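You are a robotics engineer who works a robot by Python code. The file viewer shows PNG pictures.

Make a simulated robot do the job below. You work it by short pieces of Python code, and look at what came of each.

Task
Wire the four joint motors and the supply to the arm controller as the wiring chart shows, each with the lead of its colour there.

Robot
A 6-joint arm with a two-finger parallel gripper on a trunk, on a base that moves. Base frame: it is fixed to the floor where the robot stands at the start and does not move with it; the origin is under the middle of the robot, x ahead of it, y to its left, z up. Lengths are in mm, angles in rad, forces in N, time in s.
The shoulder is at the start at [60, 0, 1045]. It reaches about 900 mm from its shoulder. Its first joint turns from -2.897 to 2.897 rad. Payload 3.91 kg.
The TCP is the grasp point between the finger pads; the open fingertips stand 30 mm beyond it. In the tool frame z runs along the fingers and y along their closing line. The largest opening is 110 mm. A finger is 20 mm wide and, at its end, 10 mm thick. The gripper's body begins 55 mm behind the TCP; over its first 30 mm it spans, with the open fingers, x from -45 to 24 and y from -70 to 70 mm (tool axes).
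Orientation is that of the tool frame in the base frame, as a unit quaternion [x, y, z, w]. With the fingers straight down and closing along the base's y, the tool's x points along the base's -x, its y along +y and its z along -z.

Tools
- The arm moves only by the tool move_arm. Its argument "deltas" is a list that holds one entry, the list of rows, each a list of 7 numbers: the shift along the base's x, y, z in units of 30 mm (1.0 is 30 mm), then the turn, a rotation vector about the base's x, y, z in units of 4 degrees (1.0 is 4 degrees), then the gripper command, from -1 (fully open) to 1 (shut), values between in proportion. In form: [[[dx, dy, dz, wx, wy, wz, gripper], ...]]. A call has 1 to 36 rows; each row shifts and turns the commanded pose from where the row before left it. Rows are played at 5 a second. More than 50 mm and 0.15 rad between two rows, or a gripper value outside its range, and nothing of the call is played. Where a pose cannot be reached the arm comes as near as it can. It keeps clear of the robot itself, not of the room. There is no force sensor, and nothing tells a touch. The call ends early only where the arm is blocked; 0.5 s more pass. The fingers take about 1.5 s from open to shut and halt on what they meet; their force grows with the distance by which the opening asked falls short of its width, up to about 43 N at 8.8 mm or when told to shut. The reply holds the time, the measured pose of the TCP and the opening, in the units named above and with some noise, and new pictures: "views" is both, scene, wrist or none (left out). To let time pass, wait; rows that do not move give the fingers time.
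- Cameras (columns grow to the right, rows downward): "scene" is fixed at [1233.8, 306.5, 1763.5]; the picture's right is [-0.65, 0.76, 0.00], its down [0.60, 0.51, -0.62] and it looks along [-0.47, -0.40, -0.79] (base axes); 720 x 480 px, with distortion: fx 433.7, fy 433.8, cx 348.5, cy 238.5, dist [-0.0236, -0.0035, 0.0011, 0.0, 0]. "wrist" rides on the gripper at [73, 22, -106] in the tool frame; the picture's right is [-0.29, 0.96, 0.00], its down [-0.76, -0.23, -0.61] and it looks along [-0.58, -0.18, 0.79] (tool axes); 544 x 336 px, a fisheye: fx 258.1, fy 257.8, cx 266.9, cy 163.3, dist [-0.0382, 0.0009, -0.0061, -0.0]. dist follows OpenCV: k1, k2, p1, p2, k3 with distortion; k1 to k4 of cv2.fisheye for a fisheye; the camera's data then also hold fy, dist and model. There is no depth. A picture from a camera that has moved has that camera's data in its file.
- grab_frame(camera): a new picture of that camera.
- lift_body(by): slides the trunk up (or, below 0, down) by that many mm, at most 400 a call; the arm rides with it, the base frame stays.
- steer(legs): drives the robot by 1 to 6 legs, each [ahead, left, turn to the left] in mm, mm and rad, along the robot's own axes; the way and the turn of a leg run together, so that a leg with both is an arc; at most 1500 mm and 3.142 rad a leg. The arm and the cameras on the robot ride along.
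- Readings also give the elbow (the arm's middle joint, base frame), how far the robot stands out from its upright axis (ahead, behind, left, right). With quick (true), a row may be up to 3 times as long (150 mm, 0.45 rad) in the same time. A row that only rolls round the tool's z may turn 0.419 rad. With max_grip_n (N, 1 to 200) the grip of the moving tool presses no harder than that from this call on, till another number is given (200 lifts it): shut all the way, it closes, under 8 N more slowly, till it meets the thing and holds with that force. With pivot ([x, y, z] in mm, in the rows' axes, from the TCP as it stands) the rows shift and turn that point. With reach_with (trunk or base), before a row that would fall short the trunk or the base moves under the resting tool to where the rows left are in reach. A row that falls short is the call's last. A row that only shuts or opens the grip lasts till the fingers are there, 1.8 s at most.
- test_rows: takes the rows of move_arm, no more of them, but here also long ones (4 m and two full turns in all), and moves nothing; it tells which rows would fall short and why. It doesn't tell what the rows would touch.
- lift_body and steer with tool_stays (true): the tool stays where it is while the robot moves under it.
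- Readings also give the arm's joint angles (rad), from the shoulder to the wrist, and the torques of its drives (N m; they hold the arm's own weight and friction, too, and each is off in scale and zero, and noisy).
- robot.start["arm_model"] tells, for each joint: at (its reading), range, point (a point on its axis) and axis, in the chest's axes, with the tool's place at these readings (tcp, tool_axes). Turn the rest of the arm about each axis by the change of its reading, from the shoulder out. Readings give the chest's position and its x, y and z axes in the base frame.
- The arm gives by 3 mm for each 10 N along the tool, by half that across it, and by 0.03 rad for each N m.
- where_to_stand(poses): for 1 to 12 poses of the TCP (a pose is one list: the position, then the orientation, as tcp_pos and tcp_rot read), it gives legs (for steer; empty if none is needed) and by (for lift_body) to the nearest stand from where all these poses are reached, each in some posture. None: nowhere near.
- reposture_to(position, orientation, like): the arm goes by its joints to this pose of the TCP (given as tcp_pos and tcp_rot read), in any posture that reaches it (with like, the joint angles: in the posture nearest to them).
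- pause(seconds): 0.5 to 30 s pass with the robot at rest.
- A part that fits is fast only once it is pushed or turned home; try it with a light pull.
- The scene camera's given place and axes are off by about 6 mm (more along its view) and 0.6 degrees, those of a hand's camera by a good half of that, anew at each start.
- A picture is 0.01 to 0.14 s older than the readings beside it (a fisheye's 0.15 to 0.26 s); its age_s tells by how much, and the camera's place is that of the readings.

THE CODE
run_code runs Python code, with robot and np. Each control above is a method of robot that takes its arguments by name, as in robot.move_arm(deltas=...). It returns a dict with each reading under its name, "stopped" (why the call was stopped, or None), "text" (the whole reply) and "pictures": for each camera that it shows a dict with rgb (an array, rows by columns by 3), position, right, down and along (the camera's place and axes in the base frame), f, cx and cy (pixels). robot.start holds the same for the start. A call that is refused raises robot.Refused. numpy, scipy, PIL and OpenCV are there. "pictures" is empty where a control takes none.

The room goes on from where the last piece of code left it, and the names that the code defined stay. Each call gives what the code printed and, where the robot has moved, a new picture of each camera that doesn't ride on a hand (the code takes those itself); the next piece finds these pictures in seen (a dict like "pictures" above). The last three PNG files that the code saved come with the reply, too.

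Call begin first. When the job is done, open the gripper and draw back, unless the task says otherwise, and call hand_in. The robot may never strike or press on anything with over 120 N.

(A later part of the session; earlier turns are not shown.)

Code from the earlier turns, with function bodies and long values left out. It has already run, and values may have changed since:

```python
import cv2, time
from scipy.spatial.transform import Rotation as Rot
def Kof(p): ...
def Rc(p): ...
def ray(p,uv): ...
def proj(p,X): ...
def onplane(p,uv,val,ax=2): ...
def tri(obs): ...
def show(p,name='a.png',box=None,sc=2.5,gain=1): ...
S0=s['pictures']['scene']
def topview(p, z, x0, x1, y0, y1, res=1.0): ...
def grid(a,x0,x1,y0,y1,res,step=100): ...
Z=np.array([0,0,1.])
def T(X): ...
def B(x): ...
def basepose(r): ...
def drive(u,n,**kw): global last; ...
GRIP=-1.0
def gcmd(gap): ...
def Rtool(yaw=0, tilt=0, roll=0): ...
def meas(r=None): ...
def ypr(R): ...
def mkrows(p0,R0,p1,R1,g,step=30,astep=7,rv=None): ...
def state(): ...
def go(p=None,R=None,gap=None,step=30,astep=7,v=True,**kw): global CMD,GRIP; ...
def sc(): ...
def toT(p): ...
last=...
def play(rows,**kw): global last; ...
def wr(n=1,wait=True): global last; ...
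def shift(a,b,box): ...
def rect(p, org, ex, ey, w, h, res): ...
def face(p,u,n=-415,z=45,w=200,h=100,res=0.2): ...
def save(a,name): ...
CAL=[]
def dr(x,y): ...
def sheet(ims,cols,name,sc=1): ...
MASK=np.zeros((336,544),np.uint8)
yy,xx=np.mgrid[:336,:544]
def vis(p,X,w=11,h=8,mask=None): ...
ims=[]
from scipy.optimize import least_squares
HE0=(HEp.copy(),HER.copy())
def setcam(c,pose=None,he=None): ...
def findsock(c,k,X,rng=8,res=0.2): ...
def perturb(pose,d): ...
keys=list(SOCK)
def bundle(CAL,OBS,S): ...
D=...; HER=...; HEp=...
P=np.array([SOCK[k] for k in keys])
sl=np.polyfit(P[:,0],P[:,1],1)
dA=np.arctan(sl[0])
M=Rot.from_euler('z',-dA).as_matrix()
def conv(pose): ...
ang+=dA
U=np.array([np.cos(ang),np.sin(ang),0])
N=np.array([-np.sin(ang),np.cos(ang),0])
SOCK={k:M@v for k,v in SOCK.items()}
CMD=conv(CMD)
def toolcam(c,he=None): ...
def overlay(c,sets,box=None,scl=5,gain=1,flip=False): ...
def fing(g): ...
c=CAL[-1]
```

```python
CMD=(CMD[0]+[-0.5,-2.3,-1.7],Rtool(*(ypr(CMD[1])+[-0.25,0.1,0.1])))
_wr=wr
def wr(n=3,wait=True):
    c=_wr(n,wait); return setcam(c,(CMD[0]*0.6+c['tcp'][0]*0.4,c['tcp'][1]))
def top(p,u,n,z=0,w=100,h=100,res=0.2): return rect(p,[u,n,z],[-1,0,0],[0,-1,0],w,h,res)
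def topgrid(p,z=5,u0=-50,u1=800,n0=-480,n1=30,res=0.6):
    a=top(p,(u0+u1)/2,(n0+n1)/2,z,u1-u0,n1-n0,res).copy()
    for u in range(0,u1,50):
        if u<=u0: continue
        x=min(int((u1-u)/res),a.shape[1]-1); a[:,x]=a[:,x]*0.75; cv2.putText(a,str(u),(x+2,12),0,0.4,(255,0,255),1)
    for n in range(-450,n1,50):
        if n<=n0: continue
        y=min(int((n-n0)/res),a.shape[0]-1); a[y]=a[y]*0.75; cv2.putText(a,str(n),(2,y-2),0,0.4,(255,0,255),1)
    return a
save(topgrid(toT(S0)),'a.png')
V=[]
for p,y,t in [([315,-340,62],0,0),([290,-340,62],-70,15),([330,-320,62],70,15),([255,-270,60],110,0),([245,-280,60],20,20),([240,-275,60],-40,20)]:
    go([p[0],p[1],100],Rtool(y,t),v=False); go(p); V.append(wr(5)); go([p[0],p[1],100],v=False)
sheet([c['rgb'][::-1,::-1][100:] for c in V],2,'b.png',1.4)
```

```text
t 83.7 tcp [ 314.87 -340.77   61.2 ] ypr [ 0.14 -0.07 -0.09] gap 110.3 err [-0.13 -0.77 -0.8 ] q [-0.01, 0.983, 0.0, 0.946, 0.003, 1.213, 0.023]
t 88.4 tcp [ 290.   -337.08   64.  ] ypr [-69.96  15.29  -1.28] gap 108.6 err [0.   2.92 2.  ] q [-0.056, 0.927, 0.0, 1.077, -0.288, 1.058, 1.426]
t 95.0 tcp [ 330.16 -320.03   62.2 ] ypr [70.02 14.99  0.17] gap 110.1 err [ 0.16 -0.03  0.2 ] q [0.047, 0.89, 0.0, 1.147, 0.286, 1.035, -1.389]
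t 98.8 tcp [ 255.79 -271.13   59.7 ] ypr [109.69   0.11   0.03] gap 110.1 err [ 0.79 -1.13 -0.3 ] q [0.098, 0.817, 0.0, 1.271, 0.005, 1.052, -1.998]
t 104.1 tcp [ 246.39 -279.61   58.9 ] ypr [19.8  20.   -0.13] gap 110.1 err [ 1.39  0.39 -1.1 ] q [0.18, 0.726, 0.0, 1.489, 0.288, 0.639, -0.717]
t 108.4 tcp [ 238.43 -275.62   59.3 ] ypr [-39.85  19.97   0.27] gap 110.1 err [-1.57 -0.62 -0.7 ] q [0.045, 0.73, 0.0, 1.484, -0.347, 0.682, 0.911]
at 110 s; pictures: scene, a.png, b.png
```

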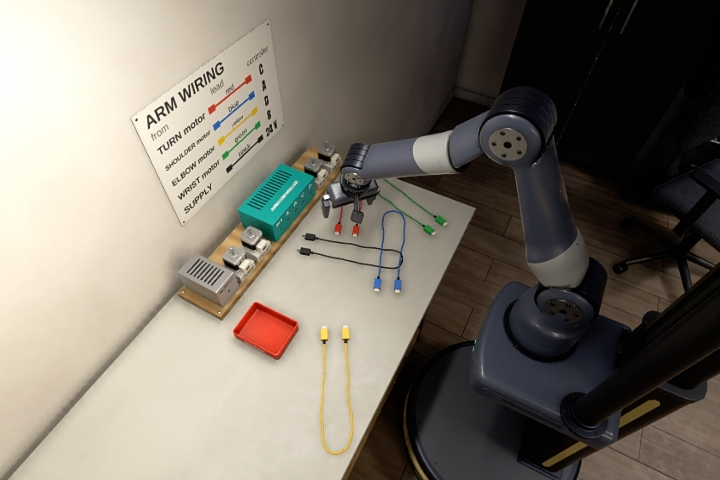

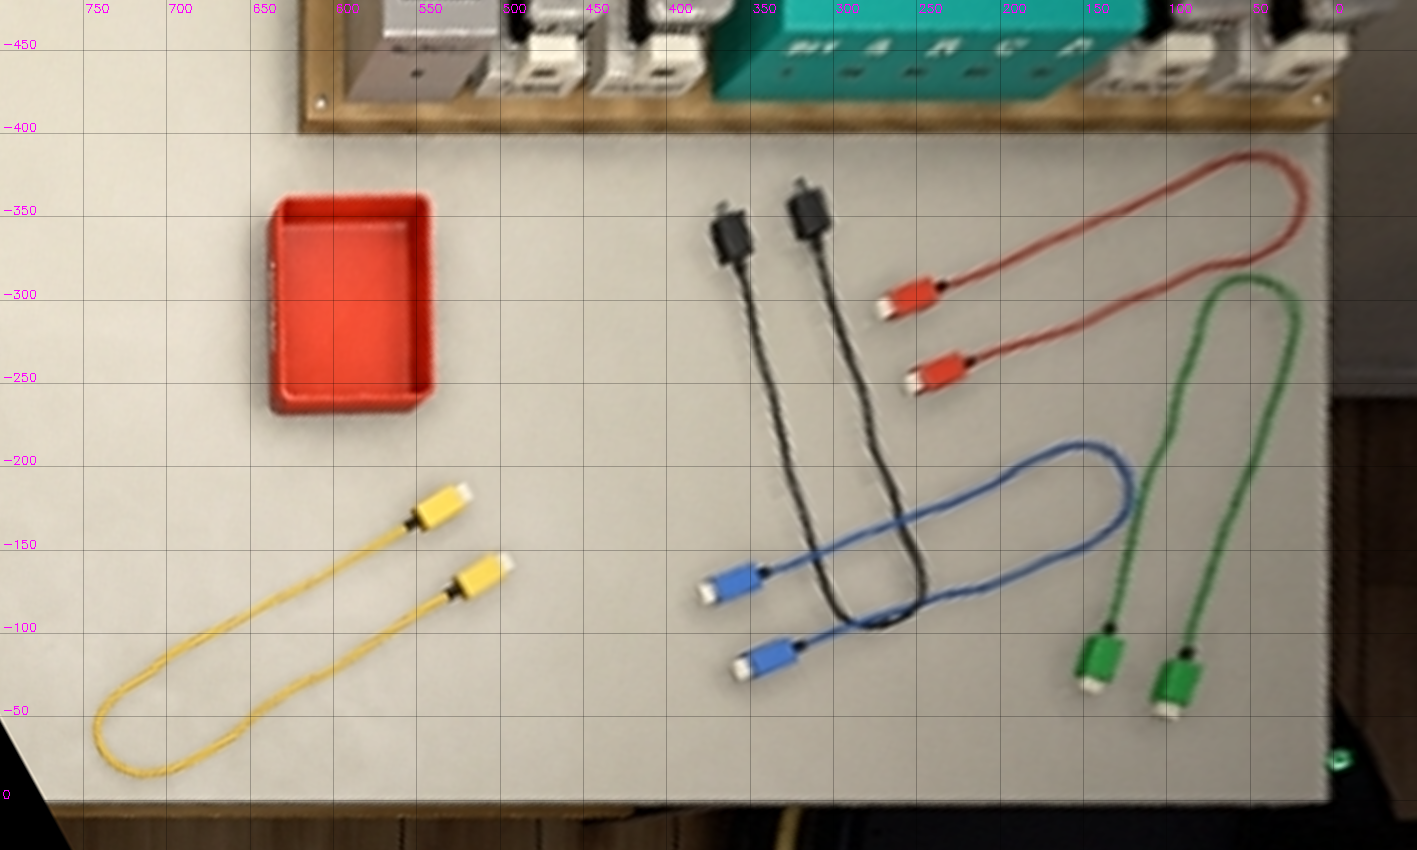

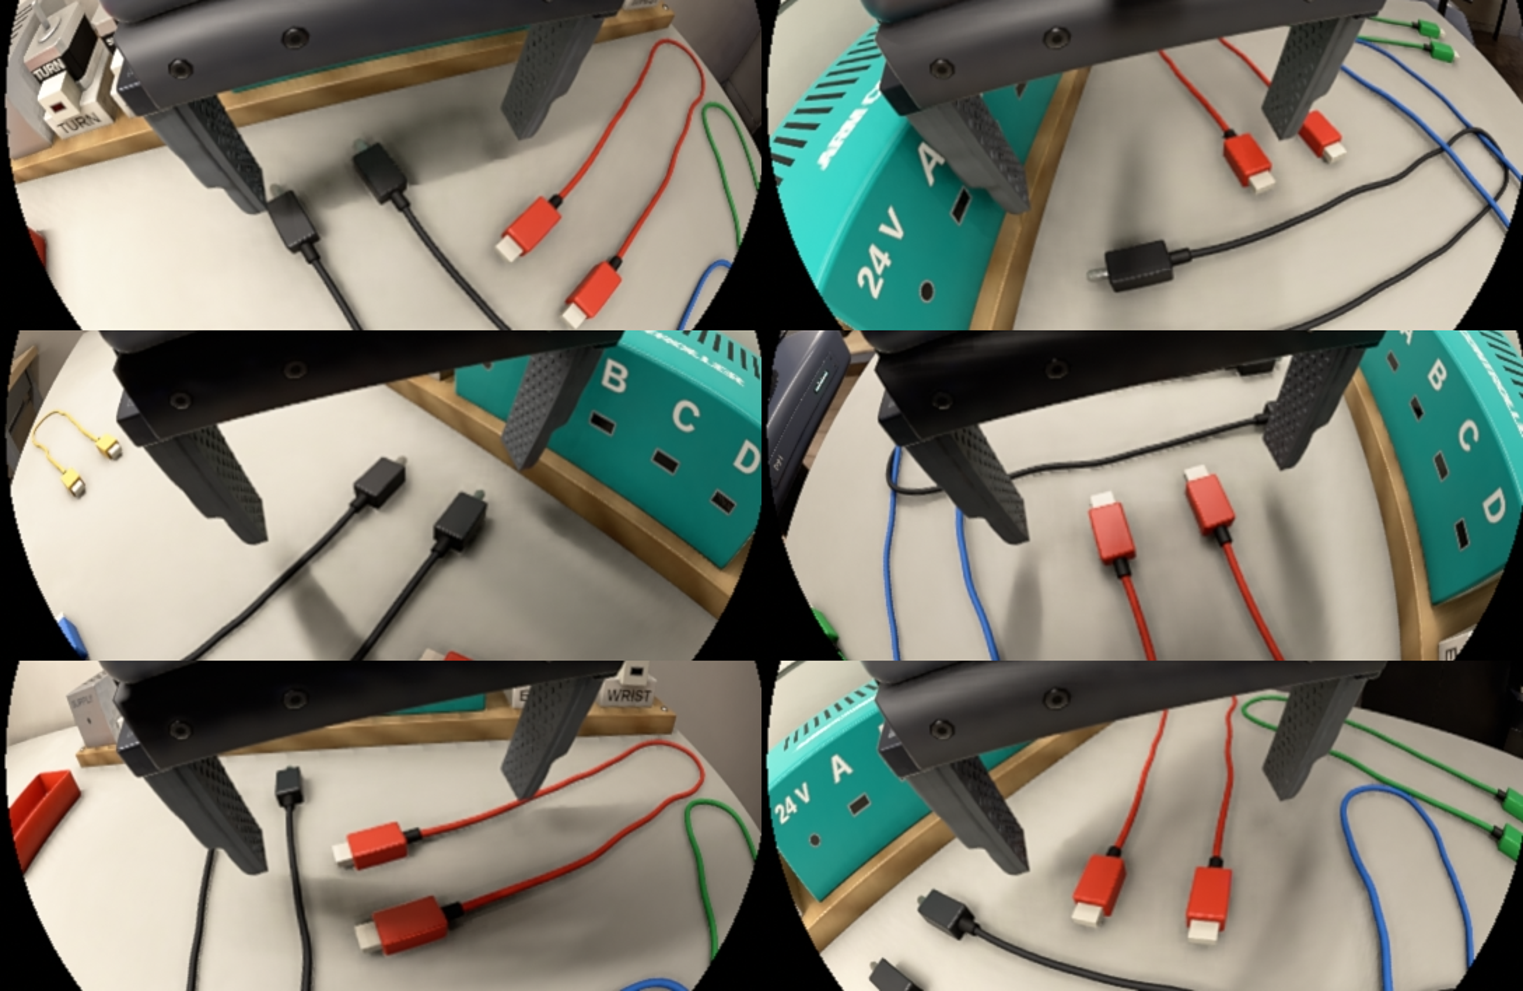

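```python
def crop(c,X,half=36,scl=6,sets=(),gain=1):
    uv=proj(c,X)[0].round().astype(int); x0=int(np.clip(uv[0]-half,0,544-2*half)); y0=int(np.clip(uv[1]-half,0,336-2*half))
    return overlay(c,sets,(x0,y0,x0+2*half,y0+2*half),scl,gain,flip=True)
# refine camera poses on the sockets
def locate(c,mask=None,skip=(),rng=3,v=False):
    base=(c['pose'][0],c['pose'][1]); o={}
    for k,X in SOCK.items():
        if k in skip: continue
        if vis(c,X,10,7,mask):
            uv,s_=findsock(c,k,X,rng)
            if s_>0.85: o[k]=uv
    if not o: return c
    def f(x):
        q=setcam(c,perturb(base,x)); return np.r_[x[:3]/0.7,x[3:]/0.1,((proj(q,[SOCK[k] for k in o])-np.array(list(o.values())))/0.1).ravel()]
    s=least_squares(f,np.zeros(6),loss='soft_l1',f_scale=2)
    if v: print(list(o),s.x,(f(s.x)[6:]*.1))
    return setcam(c,perturb(base,s.x))
V[1]=setcam(V[1],V[1]['tcp'])
V=[locate(c,v=True) for c in V]
sheet([crop(V[i],[245,-252,8]) for i in (3,4,5)]+[crop(V[i],[320,-345,8],gain=1.6) for i in (0,1,2)],3,'a.png')
```

```text
['TURN'] [-0.49 -0.67  0.06 -0.   -0.   -0.05] [-0.01  0.01]
['C', 'B'] [-1.03 -1.11  0.13 -0.01  0.02 -0.  ] [ 0.02  0.03 -0.03 -0.03]
['D', 'C', 'B', 'A'] [-0.88 -0.34  0.39 -0.02  0.02 -0.02] [-0.04 -0.03  0.05  0.07 -0.05 -0.06  0.03  0.02]
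['WRIST'] [-0.71  0.33  0.42 -0.02  0.03 -0.05] [-0.02  0.01]
['A'] [-0.69 -0.26  0.63 -0.03 -0.02 -0.04] [-0.    0.01]
at 110 s; pictures: a.png
```

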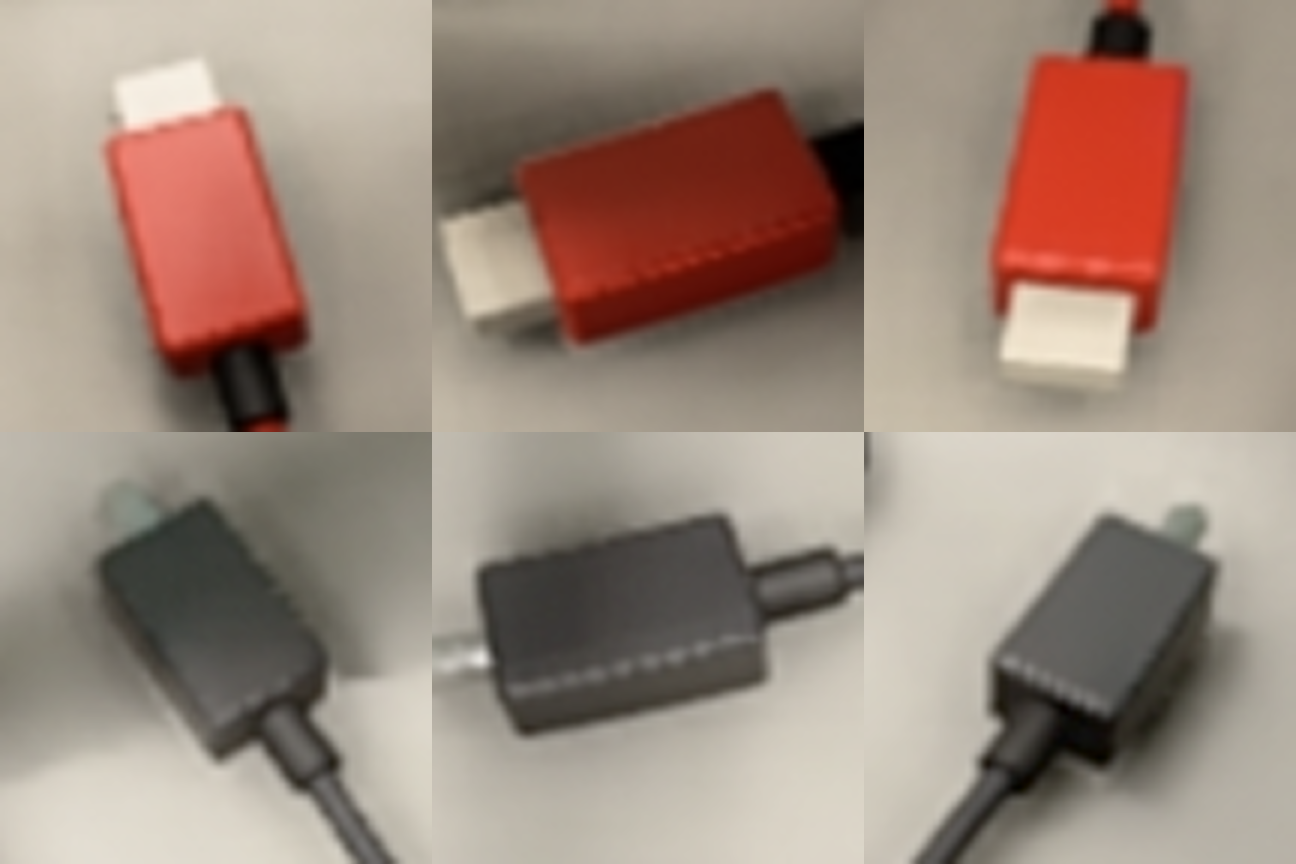

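```python
def parts(d):
    L,W,H,l,w,h=d['dim']
    return [dict(c=np.array([-L/2,0,0]),h=np.array([L,W,H])/2,r=1.0,use=True),
            dict(c=np.array([l/2,0,0]),h=np.array([l,w,h])/2,r=(min(w,h)/2-0.01 if d['round'] else 0.2),use=True,tongue=True),
            dict(c=np.array([-L-20,0,0]),h=np.array([20,4.5,4.5]),r=0,use=False)]
def hit(o,P,c,h):
    d=P-o; 
    with np.errstate(divide='ignore',invalid='ignore'):
        t1=(c-h-o)/d; t2=(c+h-o)/d
    tn=np.minimum(t1,t2).max(1); tf=np.maximum(t1,t2).min(1)
    return (tn<tf)&(tn<0.999)
def samples(d,pose,cam):
    # list of (part,axis,sign vector,fraction)
    o=(cam['position']-pose[0])@pose[1]; ps=parts(d); out=[]
    for pi,p in enumerate(ps):
        if not p['use']: continue
        hi=p['h']-p['r']
        for ax in range(3):
            a,b=[i for i in range(3) if i!=ax]
            for sa in(-1,1):
                for sb in(-1,1):
                    fa=sa*(o[a]-p['c'][a])>hi[a]; fb=sb*(o[b]-p['c'][b])>hi[b]
                    if fa==fb: continue
                    if p.get('tongue') and ((a==0 and sa<0) or (d['round'] and ax!=0)): continue
                    n=max(2,int(2*hi[ax]/1.3))
                    for f in (np.linspace(-1,1,n+2)[1:-1]*(1-0.5/max(hi[ax],1))):
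                        s=np.zeros(3); s[a]=sa; s[b]=sb; s[ax]=f; out.append((pi,ax,*s))
    return np.array(out)
def spoints(d,pose,cam,S):
    o=(cam['position']-pose[0])@pose[1]; ps=parts(d); pi=S[:,0].astype(int); ax=S[:,1].astype(int); s=S[:,2:]
    C=np.array([p['c'] for p in ps])[pi]; r=np.array([p['r'] for p in ps])[pi][:,None]; hi=np.array([p['h'] for p in ps])[pi]-r
    E=np.eye(3)[ax]; P=C+hi*s; n=np.cross(P-o,E); n/=np.linalg.norm(n,axis=1)[:,None]
    n*=np.sign((n*s*(1-E)).sum(1))[:,None]
    return P+n*r,n,o
def W_(pose,P): return pose[0]+P@pose[1].T
def measure(d,pose,cam,rng,mask=None,fingers=None,thr=6):
    S=samples(d,pose,cam); P,n,o=spoints(d,pose,cam,S); ps=parts(d); ok=np.ones(len(S),bool)
    for j,p in enumerate(ps):
        m=hit(o,P,p['c'],p['h']+0.6)
        if j==2: m|=hit(o,o+(P-o)*1.3,p['c'],p['h'])&(abs(P[:,1])<4.6)
        ok&=~(m&(S[:,0]!=j))
    PW=W_(pose,P); uv=proj(cam,PW); nn=proj(cam,W_(pose,P+n*0.2))-uv
    tt=proj(cam,W_(pose,P+np.eye(3)[S[:,1].astype(int)]*0.2))-uv; tt/=np.linalg.norm(tt,axis=1)[:,None]
    n2=np.c_[-tt[:,1],tt[:,0]]; n2*=np.sign((n2*nn).sum(1))[:,None]
    ok&=(uv[:,0]>4)&(uv[:,0]<539)&(uv[:,1]>4)&(uv[:,1]<331)
    mk=gmask(cam['gap']) if mask is None else mask
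    iu=np.clip(uv.round().astype(int),0,[543,335]); ok&=mk[iu[:,1],iu[:,0]]==0
    ts=np.arange(-rng,rng+.01,.125); img=cv2.GaussianBlur(cam['rgb'].astype(np.float32),(0,0),0.6)
    def prof(dt):
        Q=(uv[:,None]+n2[:,None]*(ts+dt)[None,:,None]).astype(np.float32); return cv2.remap(img,Q[...,0],Q[...,1],cv2.INTER_CUBIC)
    g=np.linalg.norm(prof(.5)-prof(-.5),axis=2); gw=g*np.exp(-.5*(ts/rng)**2*0.7)
    j=gw.argmax(1)
    for _ in range(6):
        jj=np.clip(j,1,len(ts)-2); ii=np.arange(len(j)); j=np.where(g[ii,jj+1]>g[ii,jj],jj+1,np.where(g[ii,jj-1]>g[ii,jj],jj-1,jj))
    gm=g[np.arange(len(j)),j]; ok&=(j>0)&(j<len(ts)-1)&(gm>thr)
    return S[ok],(uv+n2*ts[j][:,None])[ok],n2[ok],np.minimum(gm[ok]/40,1)**.5
_gm={}
from scipy.spatial import ConvexHull
def gmask(gap):
    k=round(gap*2)/2
    if k in _gm: return _gm[k]
    m=np.zeros((336,544),np.uint8); tc=toolcam(CAL[0])
    cv2.fillPoly(m,[(np.array([(215,675),(260,563),(975,423),(1115,383),(1150,430),(1160,540),(1245,740),(1245,840),(170,840)])/2.5).round().astype(np.int32)],255)
    for s in(1,-1):
        for z0,z1,th in((-55,5,17),(5,30,10)):
            uv=proj(tc,[[x,s*(k/2+y),z] for x in(-10,10) for y in(0,th) for z in(z0,z1)])
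            cv2.fillPoly(m,[uv[ConvexHull(uv).vertices].round().astype(np.int32)],255)
    m=cv2.dilate(m,np.ones((3,3),np.uint8)); yy,xx=np.mgrid[:336,:544]; m[np.hypot(xx-266.9,yy-163.3)>255]=255
    _gm[k]=m; return m
def wire(d,pose):
    out=[]
    for p in parts(d)[:2]:
        for ax in range(3):
            a,b=[i for i in range(3) if i!=ax]
            for sa in(-1,1):
                for sb in(-1,1):
                    s=np.zeros((2,3)); s[:,a]=sa; s[:,b]=sb; s[:,ax]=(-1,1); out.append(W_(pose,p['c']+p['h']*s))
    return out
def ppose(u,n,z,hd): return (np.array([u,n,z],float),Rot.from_euler('z',hd,degrees=True).as_matrix())
def fitjoint(d,poses,views,rngs=(5,3,2,1.5,1.5)):
    # plugs lie flat at one height; fits sizes, places, view shifts
    np_=len(poses); x=np.r_[d['dim'],poses[0][2],np.array([[p[0],p[1],p[3]] for p in poses]).ravel(),np.zeros(3*len(views))]; x0=x.copy()
    def un(x):
        dd=dict(d); dd['dim']=x[:6].copy()
        if d['round']: dd['dim'][5]=dd['dim'][4]
        return dd,[ppose(a,b,x[6],h) for a,b,h in x[7:7+3*np_].reshape(-1,3)],[dict(c,position=c['position']+s) for c,s in zip(views,x[7+3*np_:].reshape(-1,3))]
    for rng in rngs:
        dd,ps,cs=un(x); Ms=[[measure(dd,p,c,rng) for p in ps] for c in cs]
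        def f(x):
            dd,ps,cs=un(x); r=[(x[:6]-x0[:6])/2,x[7+3*np_:]/0.4]
            for c,Mc in zip(cs,Ms):
                for p,(S,uv,n2,w) in zip(ps,Mc):
                    if len(S): r.append(((proj(c,W_(p,spoints(dd,p,c,S)[0]))-uv)*n2).sum(1)*w/0.4)
            return np.concatenate(r)
        s=least_squares(f,x,loss='cauchy'); x=s.x
    print('dim',x[:6],'z',x[6],'poses',x[7:7+3*np_],'med',np.median(abs(s.fun))*.4,len(s.fun)); print(x[7+3*np_:])
    return un(x)
save(np.hstack([top(V[3],255,-270,14,100,100,.2),top(V[2],345,-330,14,100,100,.2)]),'b.png')
```

```text
at 110 s; pictures: b.png
```

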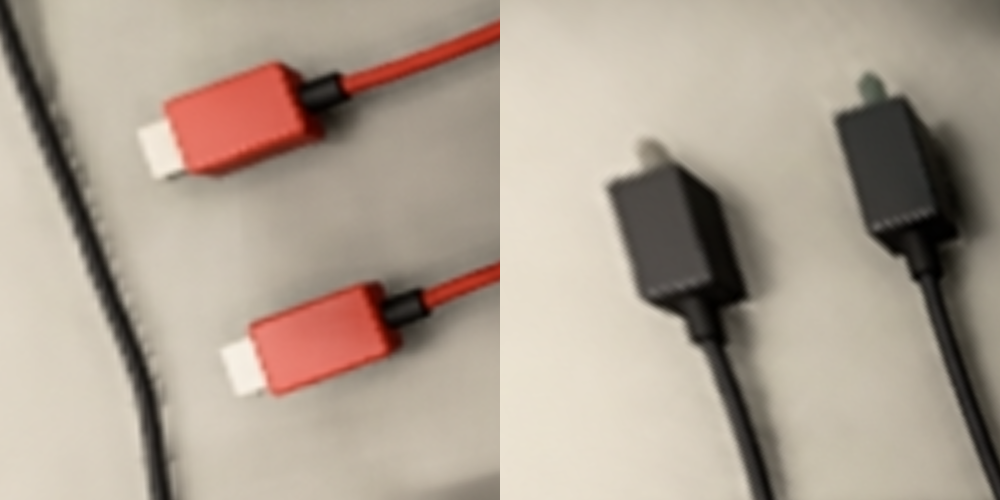

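```python
DF=dict(dim=np.array([26,16,12,9,12,5.]),round=False); DR=dict(dim=np.array([26,14,14,9,5.5,5.5]),round=True)
DF,pr,vr=fitjoint(DF,[(269.4,-292.4,8,19),(252.6,-248.4,8,19)],[V[i] for i in (0,1,3,4,5)])
DR,pb,vb=fitjoint(DR,[(367,-345,8,-72.6),(321.4,-359,8,-73)],[V[i] for i in (0,1,2,4,5)])
sheet([crop(c,W_(pr[1],np.array([-9,0,0])),sets=[(c,wire(DF,pr[1]),(0,255,0))]) for c in vr[2:]]+[crop(c,W_(pb[1],np.array([-9,0,0])),gain=1.5,sets=[(c,wire(DR,pb[1]),(0,255,0))]) for c in vb[:3]],3,'a.png')
```

```text
dim [24.86 15.84 10.44  7.79 10.89  4.09] z 8.715957653814183 poses [ 269.79 -292.63   20.21  253.05 -248.14   19.8 ] med 0.152566975101507 654
[-1.34  0.18  0.32  0.13  0.76 -0.44 -0.03 -0.48 -1.06 -1.16 -1.39 -0.04  0.18 -0.01  0.23]
dim [25.2  15.4  11.34  9.02  5.48  5.5 ] z 7.804221962985055 poses [ 368.27 -345.88  -73.48  322.46 -359.42  -73.33] med 0.125079041692002 452
[-0.54 -0.15 -0.19  0.11  0.   -0.88  0.41  0.57  0.16 -0.3   0.02  0.29  0.08 -0.08 -0.03]
at 110 s; pictures: a.png
```

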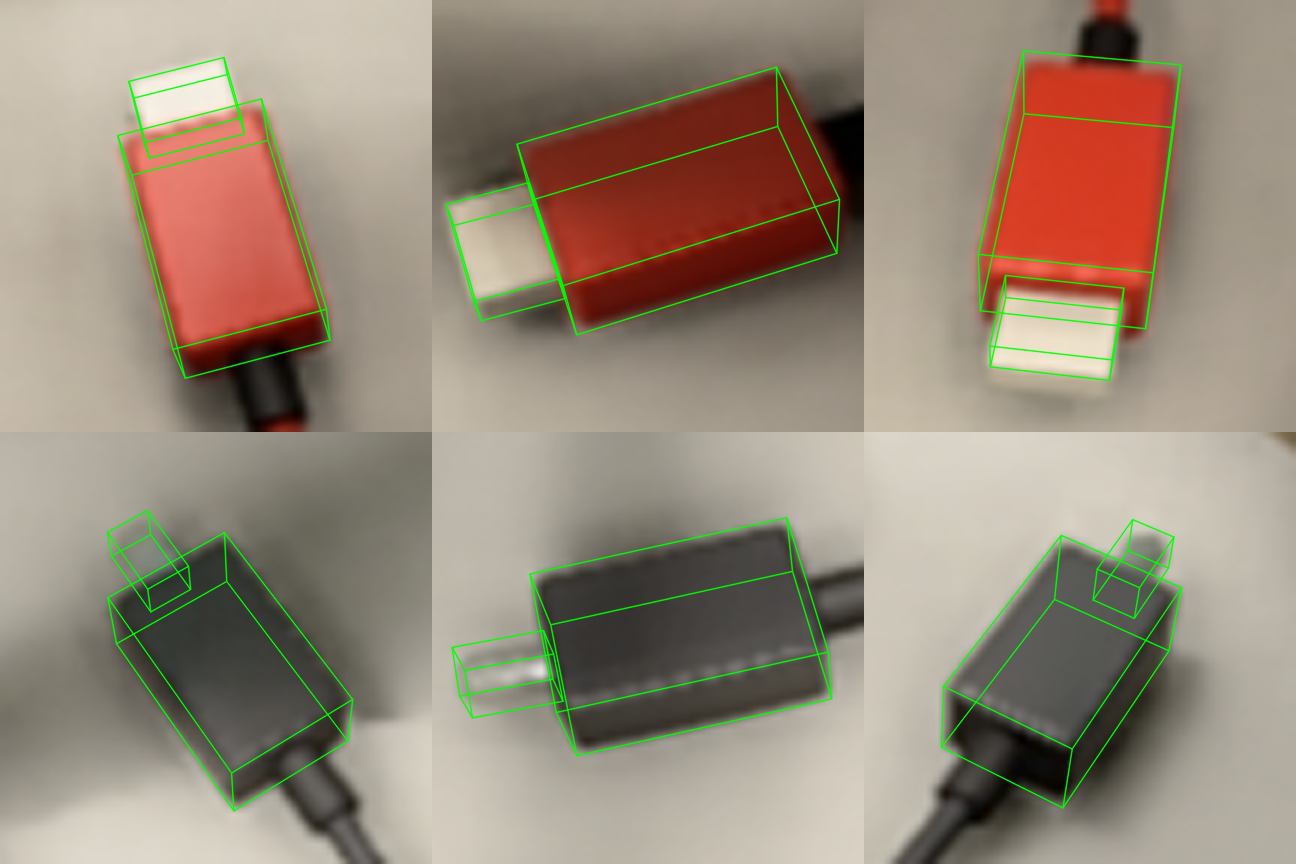

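```python
_parts=parts
def parts(d):
    p=_parts(d); p[1]['use']=d.get('tng',False); return p
DF=dict(dim=np.array([25.5,16,11.5,8,11.5,5.]),round=False)
DF,pr,vr=fitjoint(DF,[(269.8,-292.6,7.8,20),(253,-248.1,7.8,20)],[V[i] for i in (0,1,3,4,5)],rngs=(2,1.5,1.5,1.5))
sheet([crop(c,W_(pr[j],np.array([-6,0,0])),half=30,scl=7,sets=[(c,wire(DF,pr[j]),(0,255,0))]) for j in (0,1) for c in vr[2:]],3,'a.png')
```

```text
dim [25.28 15.82 10.84  8.   11.5   5.  ] z 7.618445511217333 poses [ 270.65 -292.62   20.07  253.64 -247.74   20.  ] med 0.12022761861854879 482
[-0.51  0.2   0.41  0.14  0.02 -0.61  0.13 -0.28 -0.86 -0.24 -0.1   0.16  0.14  0.11 -0.  ]
at 110 s; pictures: a.png
```

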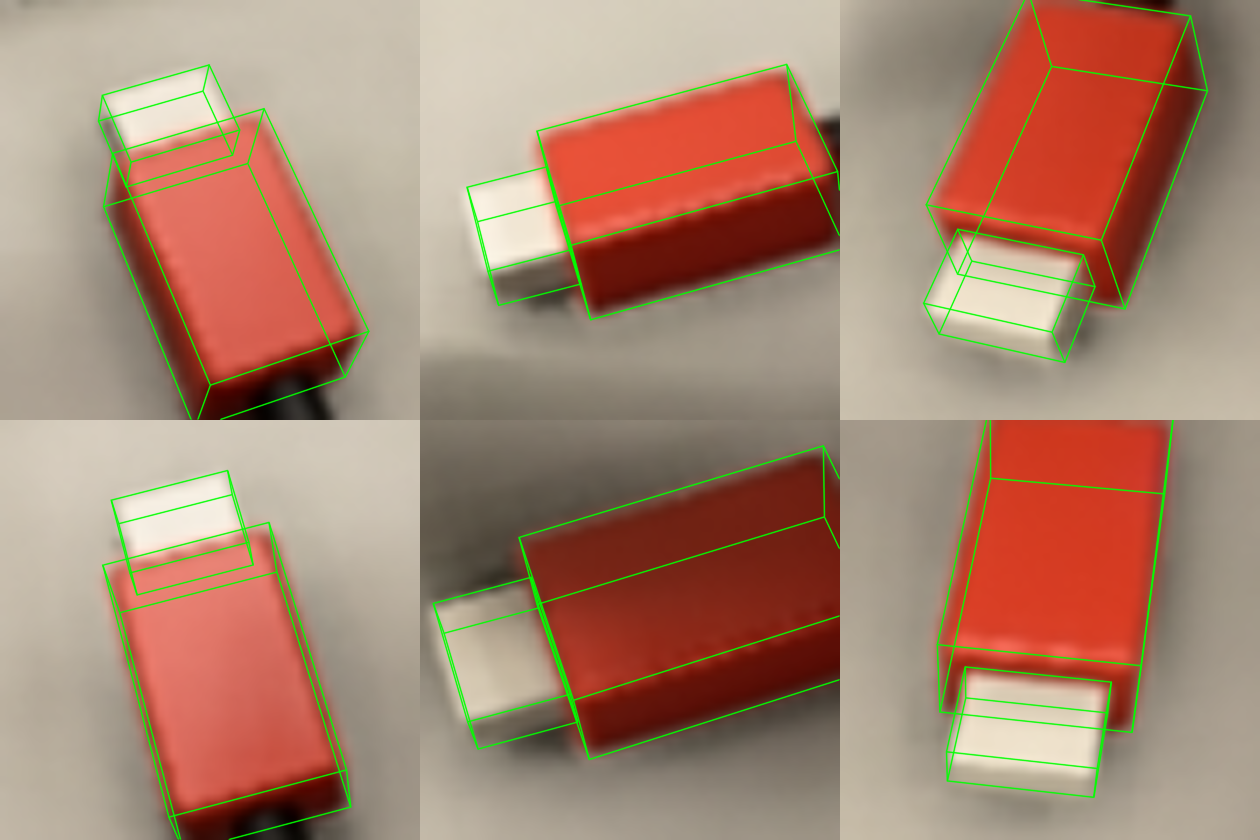

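```python
def facegrid(c,u,n,w=300,z0=0,z1=150,res=0.25):
    a=face(c,u,n,(z0+z1)/2,w,z1-z0,res).copy()
    for z in range(z0+10,z1,10):
        y=int((z1-z)/res); a[y]=a[y]*0.75; cv2.putText(a,str(z),(2,y-2),0,0.4,(255,0,255),1)
    return a
save(np.vstack([facegrid(CAL[18],440,-406,340),facegrid(CAL[18],200,-406,340)]),'a.png')
save(np.vstack([facegrid(CAL[18],440,-440,340),facegrid(CAL[17],440,-440,340)]),'b.png')
sp=sc(); show(sp,'c.png',box=(290,130,420,260),sc=7,gain=1.6)
```

```text
at 110 s; pictures: a.png, b.png, c.png
```

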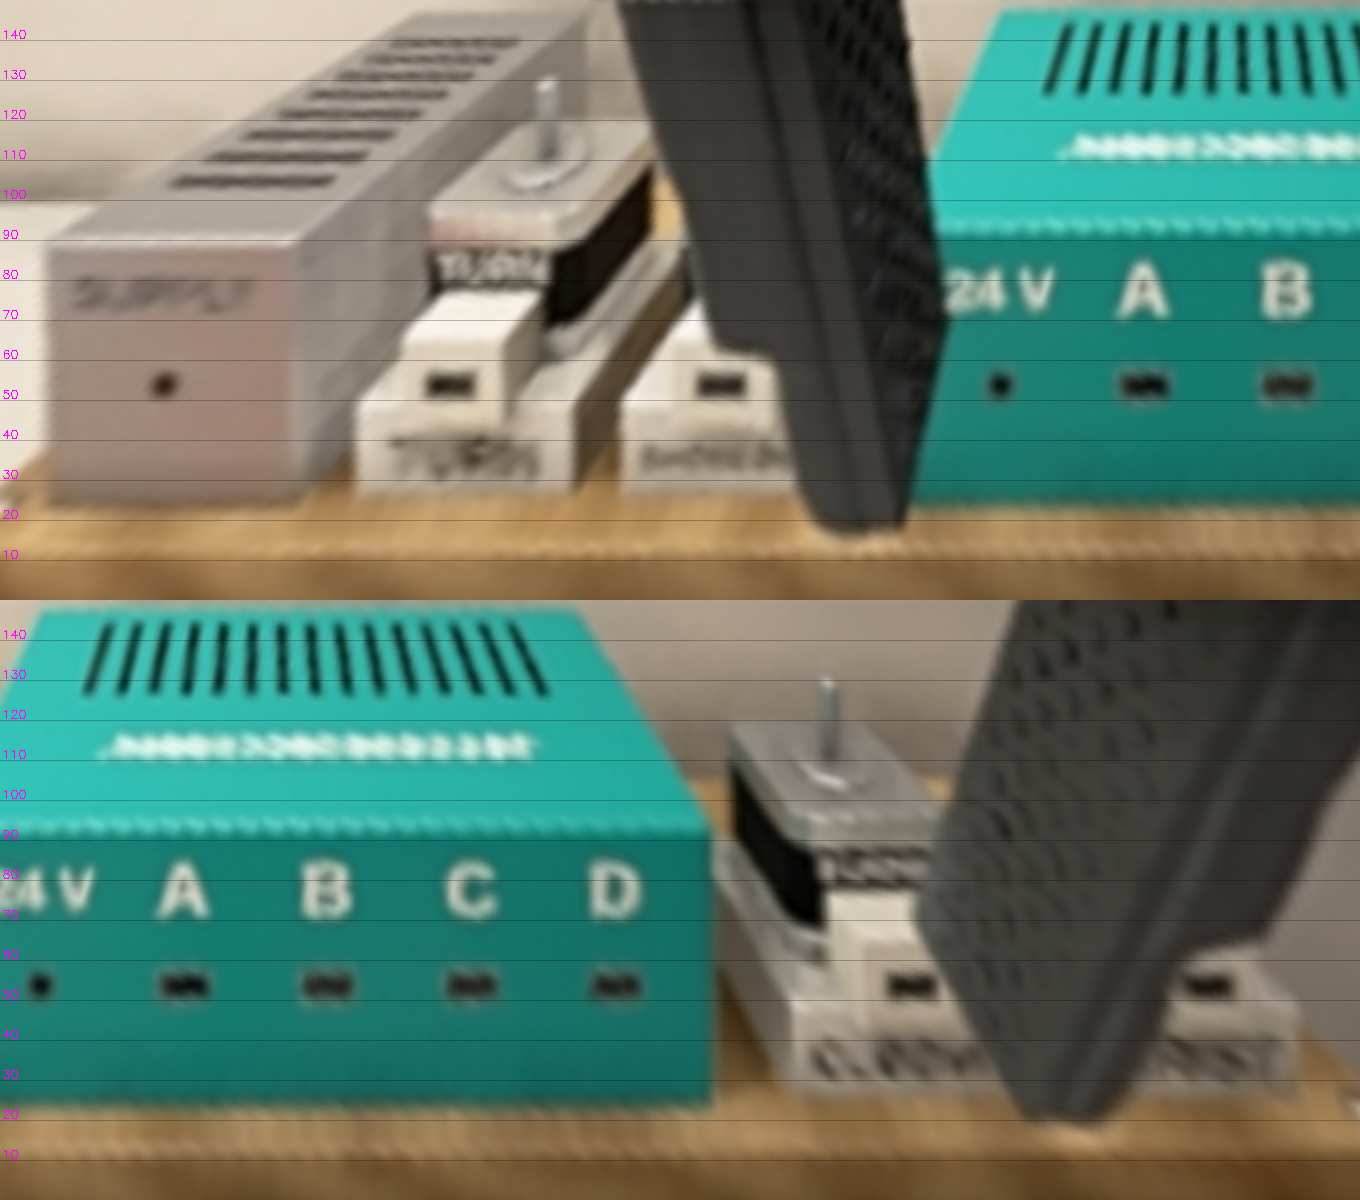

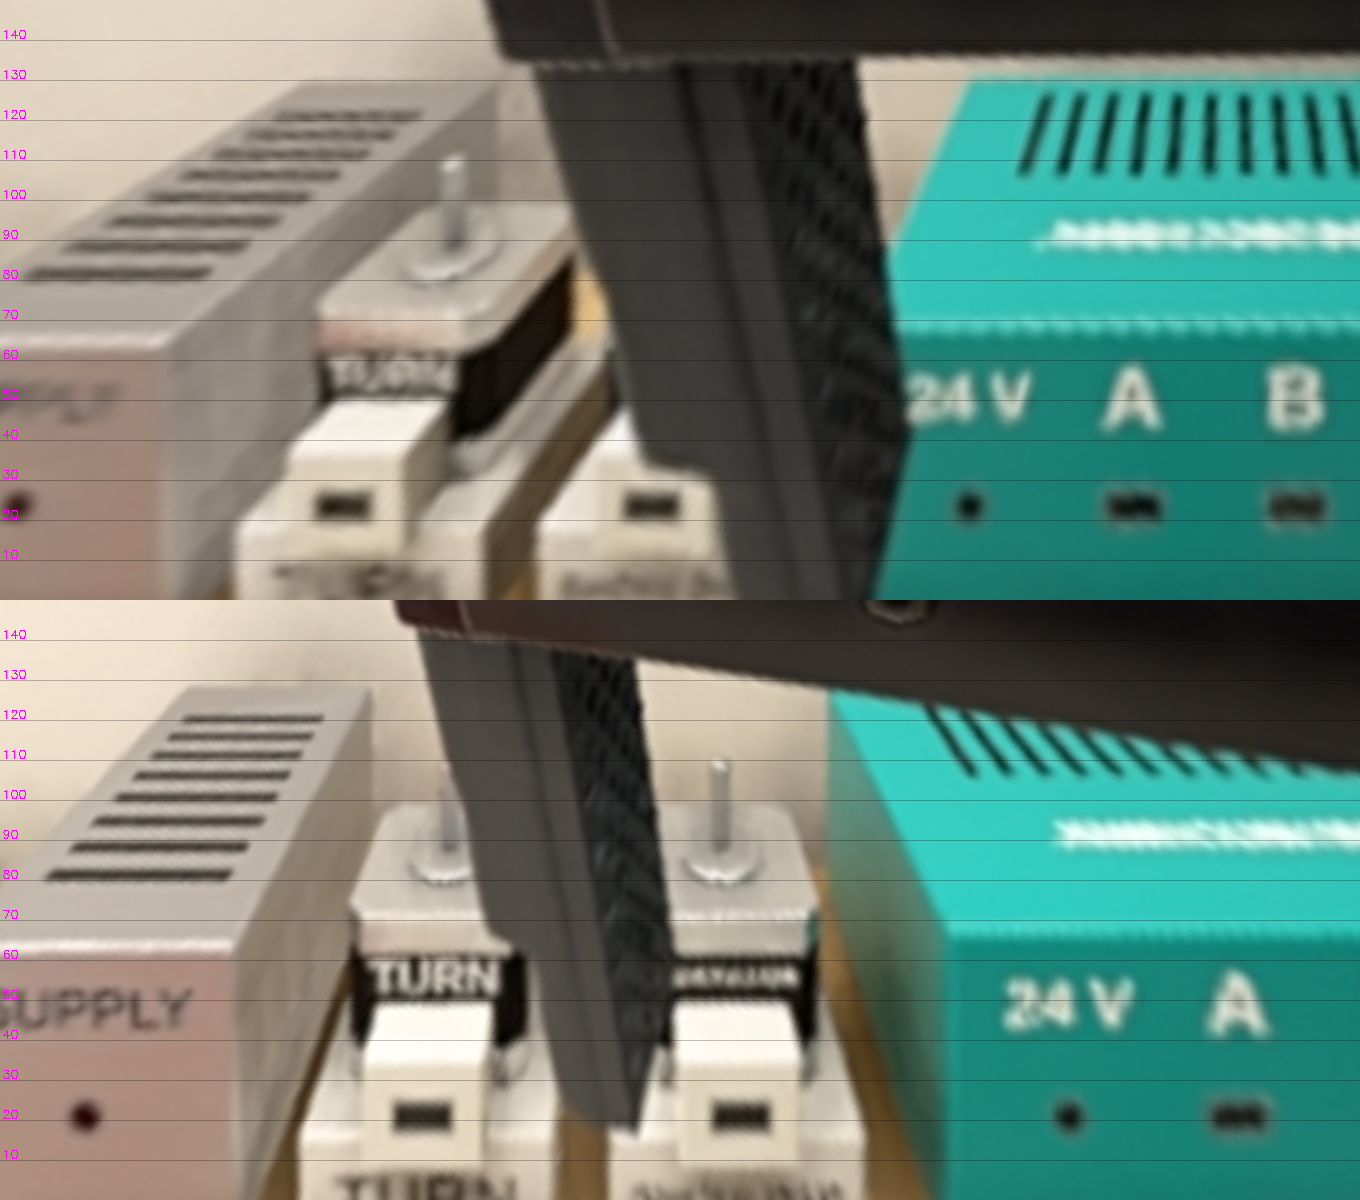

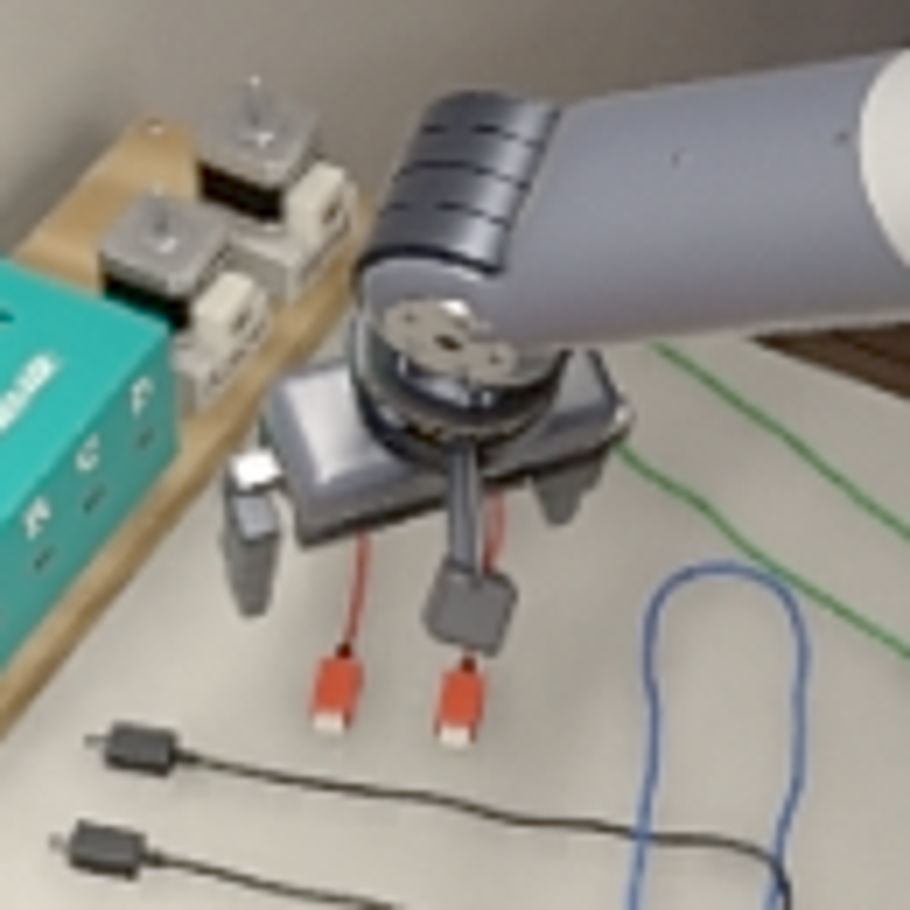

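```python
ZT=2.0; ZP=7.7
DF=dict(dim=np.array([25.3,15.8,11.0,8,11.5,5.]),round=False); DR=dict(dim=np.array([25.2,15.4,11.3,9,5.5,5.5]),round=True)
BOX=dict(table=([-5,-560,-50],[1300,3,ZT]),board=([5,-540,0],[625,-390,24.5]),gear=([35,-540,0],[602,-406,95]),shaft1=([55,-455,0],[155,-425,113]),shaft2=([415,-455,0],[510,-425,113]),tray=([540,-360,0],[645,-225,30]),wall=([-500,-700,0],[1500,-535,900]))
def gpts(gap):
    P=[[x,s*(gap/2+y),z] for s in(1,-1) for x in(-10,10) for y,z in((0,30),(10,30),(10,5),(17,3),(20,-55),(0,-10))]
    P+=[[x,y,z] for x in(-24,24) for y in(-70,-35,0,35,70) for z in(-55,-85)]+[[-45,y,z] for y in(-25,25) for z in(-55,-85)]+[[68+x,23+y,-102+z] for x in(-22,22) for y in(-22,22) for z in(-20,20)]
    return np.array(P,float)
def clear(p,R,gap):
    P=p+gpts(gap)@R.T; out={}
    for k,(lo,hi) in BOX.items():
        d=np.maximum(np.array(lo)-P,P-np.array(hi)); out[k]=np.where(d.max(1)<0,d.max(1),np.linalg.norm(np.maximum(d,0),axis=1)).min()
    k=min(out,key=out.get); return k,out[k]
def go(p=None,R=None,gap=None,step=30,astep=7,v=True,rv=None,check=0.3,**kw):
    global CMD,GRIP
    p=CMD[0] if p is None else np.array(p,float); R=CMD[1] if R is None else R
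    rv_=Rot.from_matrix(R@CMD[1].T).as_rotvec(degrees=True) if rv is None else np.array(rv,float)
    gmax=max(last['finger_gap'],gap or 0)
    for f in np.linspace(0,1,15)[1:]:
        k,d=clear(CMD[0]+(p-CMD[0])*f,Rot.from_rotvec(rv_*f,degrees=True).as_matrix()@CMD[1],gmax)
        if check is not None and d<check: raise RuntimeError(f'too near {k} {d:.1f} at {f:.2f}')
    if gap is not None: GRIP=gcmd(gap)
    ok=play(mkrows(*CMD,p,R,GRIP,step,astep,rv_),**kw)
    CMD=(p,R) if ok else meas()
    if v: state()
    if not ok: raise RuntimeError('move ended short')
    return ok
def grip(gap,**kw):
    global GRIP
    GRIP=gcmd(gap); play([[0,0,0,0,0,0,GRIP]]*2,**kw); print('gap',last['finger_gap'])
def resync():
    # estimate the true pose from several noisy readings
    global CMD
    E=[];Q=[]
    for d in ([0,0,4],[0,0,-4])*3:
        go(CMD[0]+d,v=False); p,R=meas(); E.append(p-CMD[0]); Q.append(R)
    CMD=(CMD[0]+np.mean(E,0),Rot.from_matrix(Q).mean().as_matrix()); print('resync',np.mean(E,0),np.std(E,0))
go([260,-200,200],Rtool(0,0),gap=36)
drive(430,288); CMD=meas(); resync()
go([330,-330,110],Rtool(0,15)); c=locate(wr(),v=True,mask=gmask(36)); print(c['pose'][0]-CMD[0])
show(c['rgb'][::-1,::-1])
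```

```text
t 111.7 tcp [ 257.85 -198.66  200.6 ] ypr [-0.19  0.31  0.19] gap 36.3 err [-2.15  1.34  0.6 ] q [0.101, 0.461, 0.0, 1.388, -0.003, 1.288, -0.082]
base [430.46 290.28] -89.05582183199279 None
resync [ 1.06 -0.32  0.18] [0.36 0.56 0.57]
t 118.0 tcp [ 330.91 -330.29  110.3 ] ypr [ 0.   14.87 -0.12] gap 36.3 err [ 0.91 -0.29  0.3 ] q [0.215, 0.74, 0.0, 1.258, 0.066, 0.89, -0.232]
['ELBOW', 'A', 'SHOULDER', 'TURN', 'SUPPLY'] [-0.03 -0.27 -0.   -0.01  0.   -0.  ] [ 0.02  0.   -0.03  0.    0.04  0.   -0.01 -0.05 -0.02  0.04]
[ 0.43 -0.29  0.16]
at 118 s; pictures: scene, a.png
```

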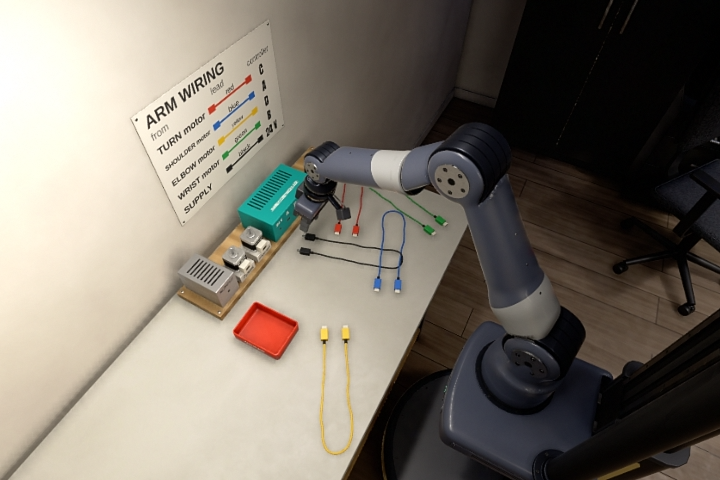

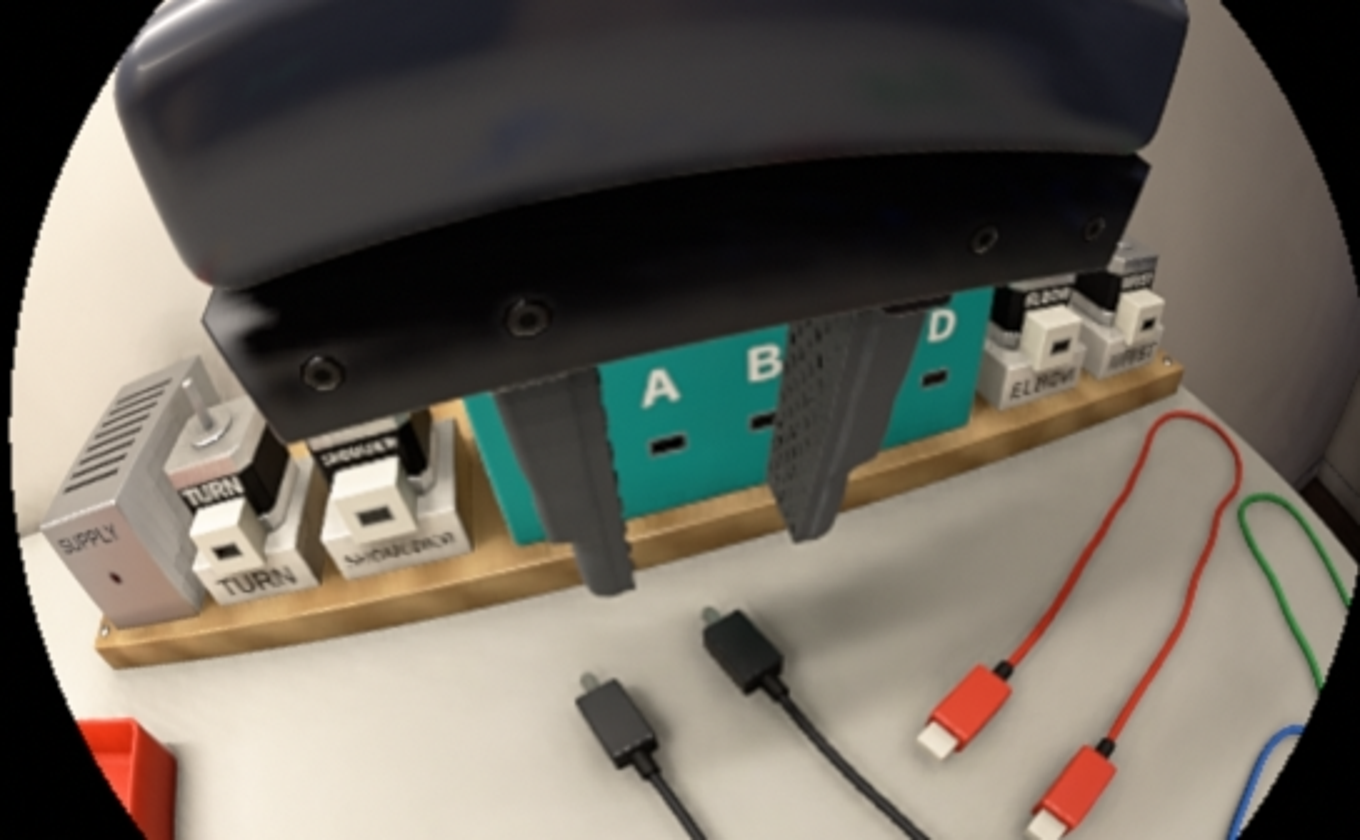

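```python
def fitpose(d,pose,cs,sig,rngs=(4,2.5,1.5,1.5),v=True,mask=None):
    # sig: prior sigmas of shift (plug axes) and turn (plug axes, deg)
    sig=np.array(sig,float); x=np.zeros(6)
    def un(x): return (pose[0]+pose[1]@x[:3],pose[1]@Rot.from_rotvec(x[3:],degrees=True).as_matrix())
    for rng in rngs:
        Ms=[measure(d,un(x),c,rng,mask) for c in cs]
        def f(x):
            p=un(x); r=[]
            for c,(S,uv,n2,w) in zip(cs,Ms):
                if len(S): r.append(((proj(c,W_(p,spoints(d,p,c,S)[0]))-uv)*n2).sum(1)*w/0.4)
            r=np.concatenate(r); r=np.sign(r)*np.sqrt(np.log1p(r**2))
            return np.r_[x/sig,r]
        s=least_squares(f,x); x=s.x
    if v: print('fit',x,'med',round(np.median(abs(s.fun[6:]))*.4,2),len(s.fun)-6)
    return un(x)
def hd(pose): return np.degrees(np.arctan2(pose[1][1,0],pose[1][0,0]))
FLAT=[5,5,.01,.01,.01,10]
GB=14.0; ZG=33.6
def graspP(pl,z): 
    p=W_(pl,np.array([-GB,0,0])); return np.array([p[0],p[1],z])
def nearyaw(y,ref): return (y-ref+180)%360-180+ref
def hover(d,pl,gap=34,z=62):
    go(graspP(pl,z),Rtool(hd(pl)+90),gap=gap,v=False)
    c=wr(); pl=fitpose(d,pl,[c],FLAT); print('plug',pl[0],hd(pl)); return pl,c
def viewplug(c,d,pl,half=60,scl=6,gain=1.3): return crop(c,W_(pl,np.array([-8,0,0])),half,scl,[(c,wire(d,pl),(0,255,0))],gain)
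pl,c1=hover(DR,pb[0])
go(graspP(pl,40),Rtool(hd(pl)+90),step=15); c2=wr(); pl=fitpose(DR,pl,[c2],FLAT); print(pl[0],hd(pl))
sheet([viewplug(c1,DR,pl),viewplug(c2,DR,pl)],2,'a.png')
```

```text
fit [-0.1  -0.07 -0.   -0.   -0.   -0.44] med 0.17 57
plug [ 368.18 -345.8     7.8 ] -73.9202308734814
t 121.1 tcp [ 364.14 -332.02   40.5 ] ypr [15.85 -0.1   0.06] gap 34.4 err [-0.16  0.32  0.5 ] q [0.136, 0.948, 0.0, 1.087, 0.0, 1.107, -0.396]
fit [-0.29 -0.04  0.   -0.   -0.    0.84] med 0.12 33
[ 368.06 -345.53    7.8 ] -73.07623075168033
at 122 s; pictures: scene, a.png
```

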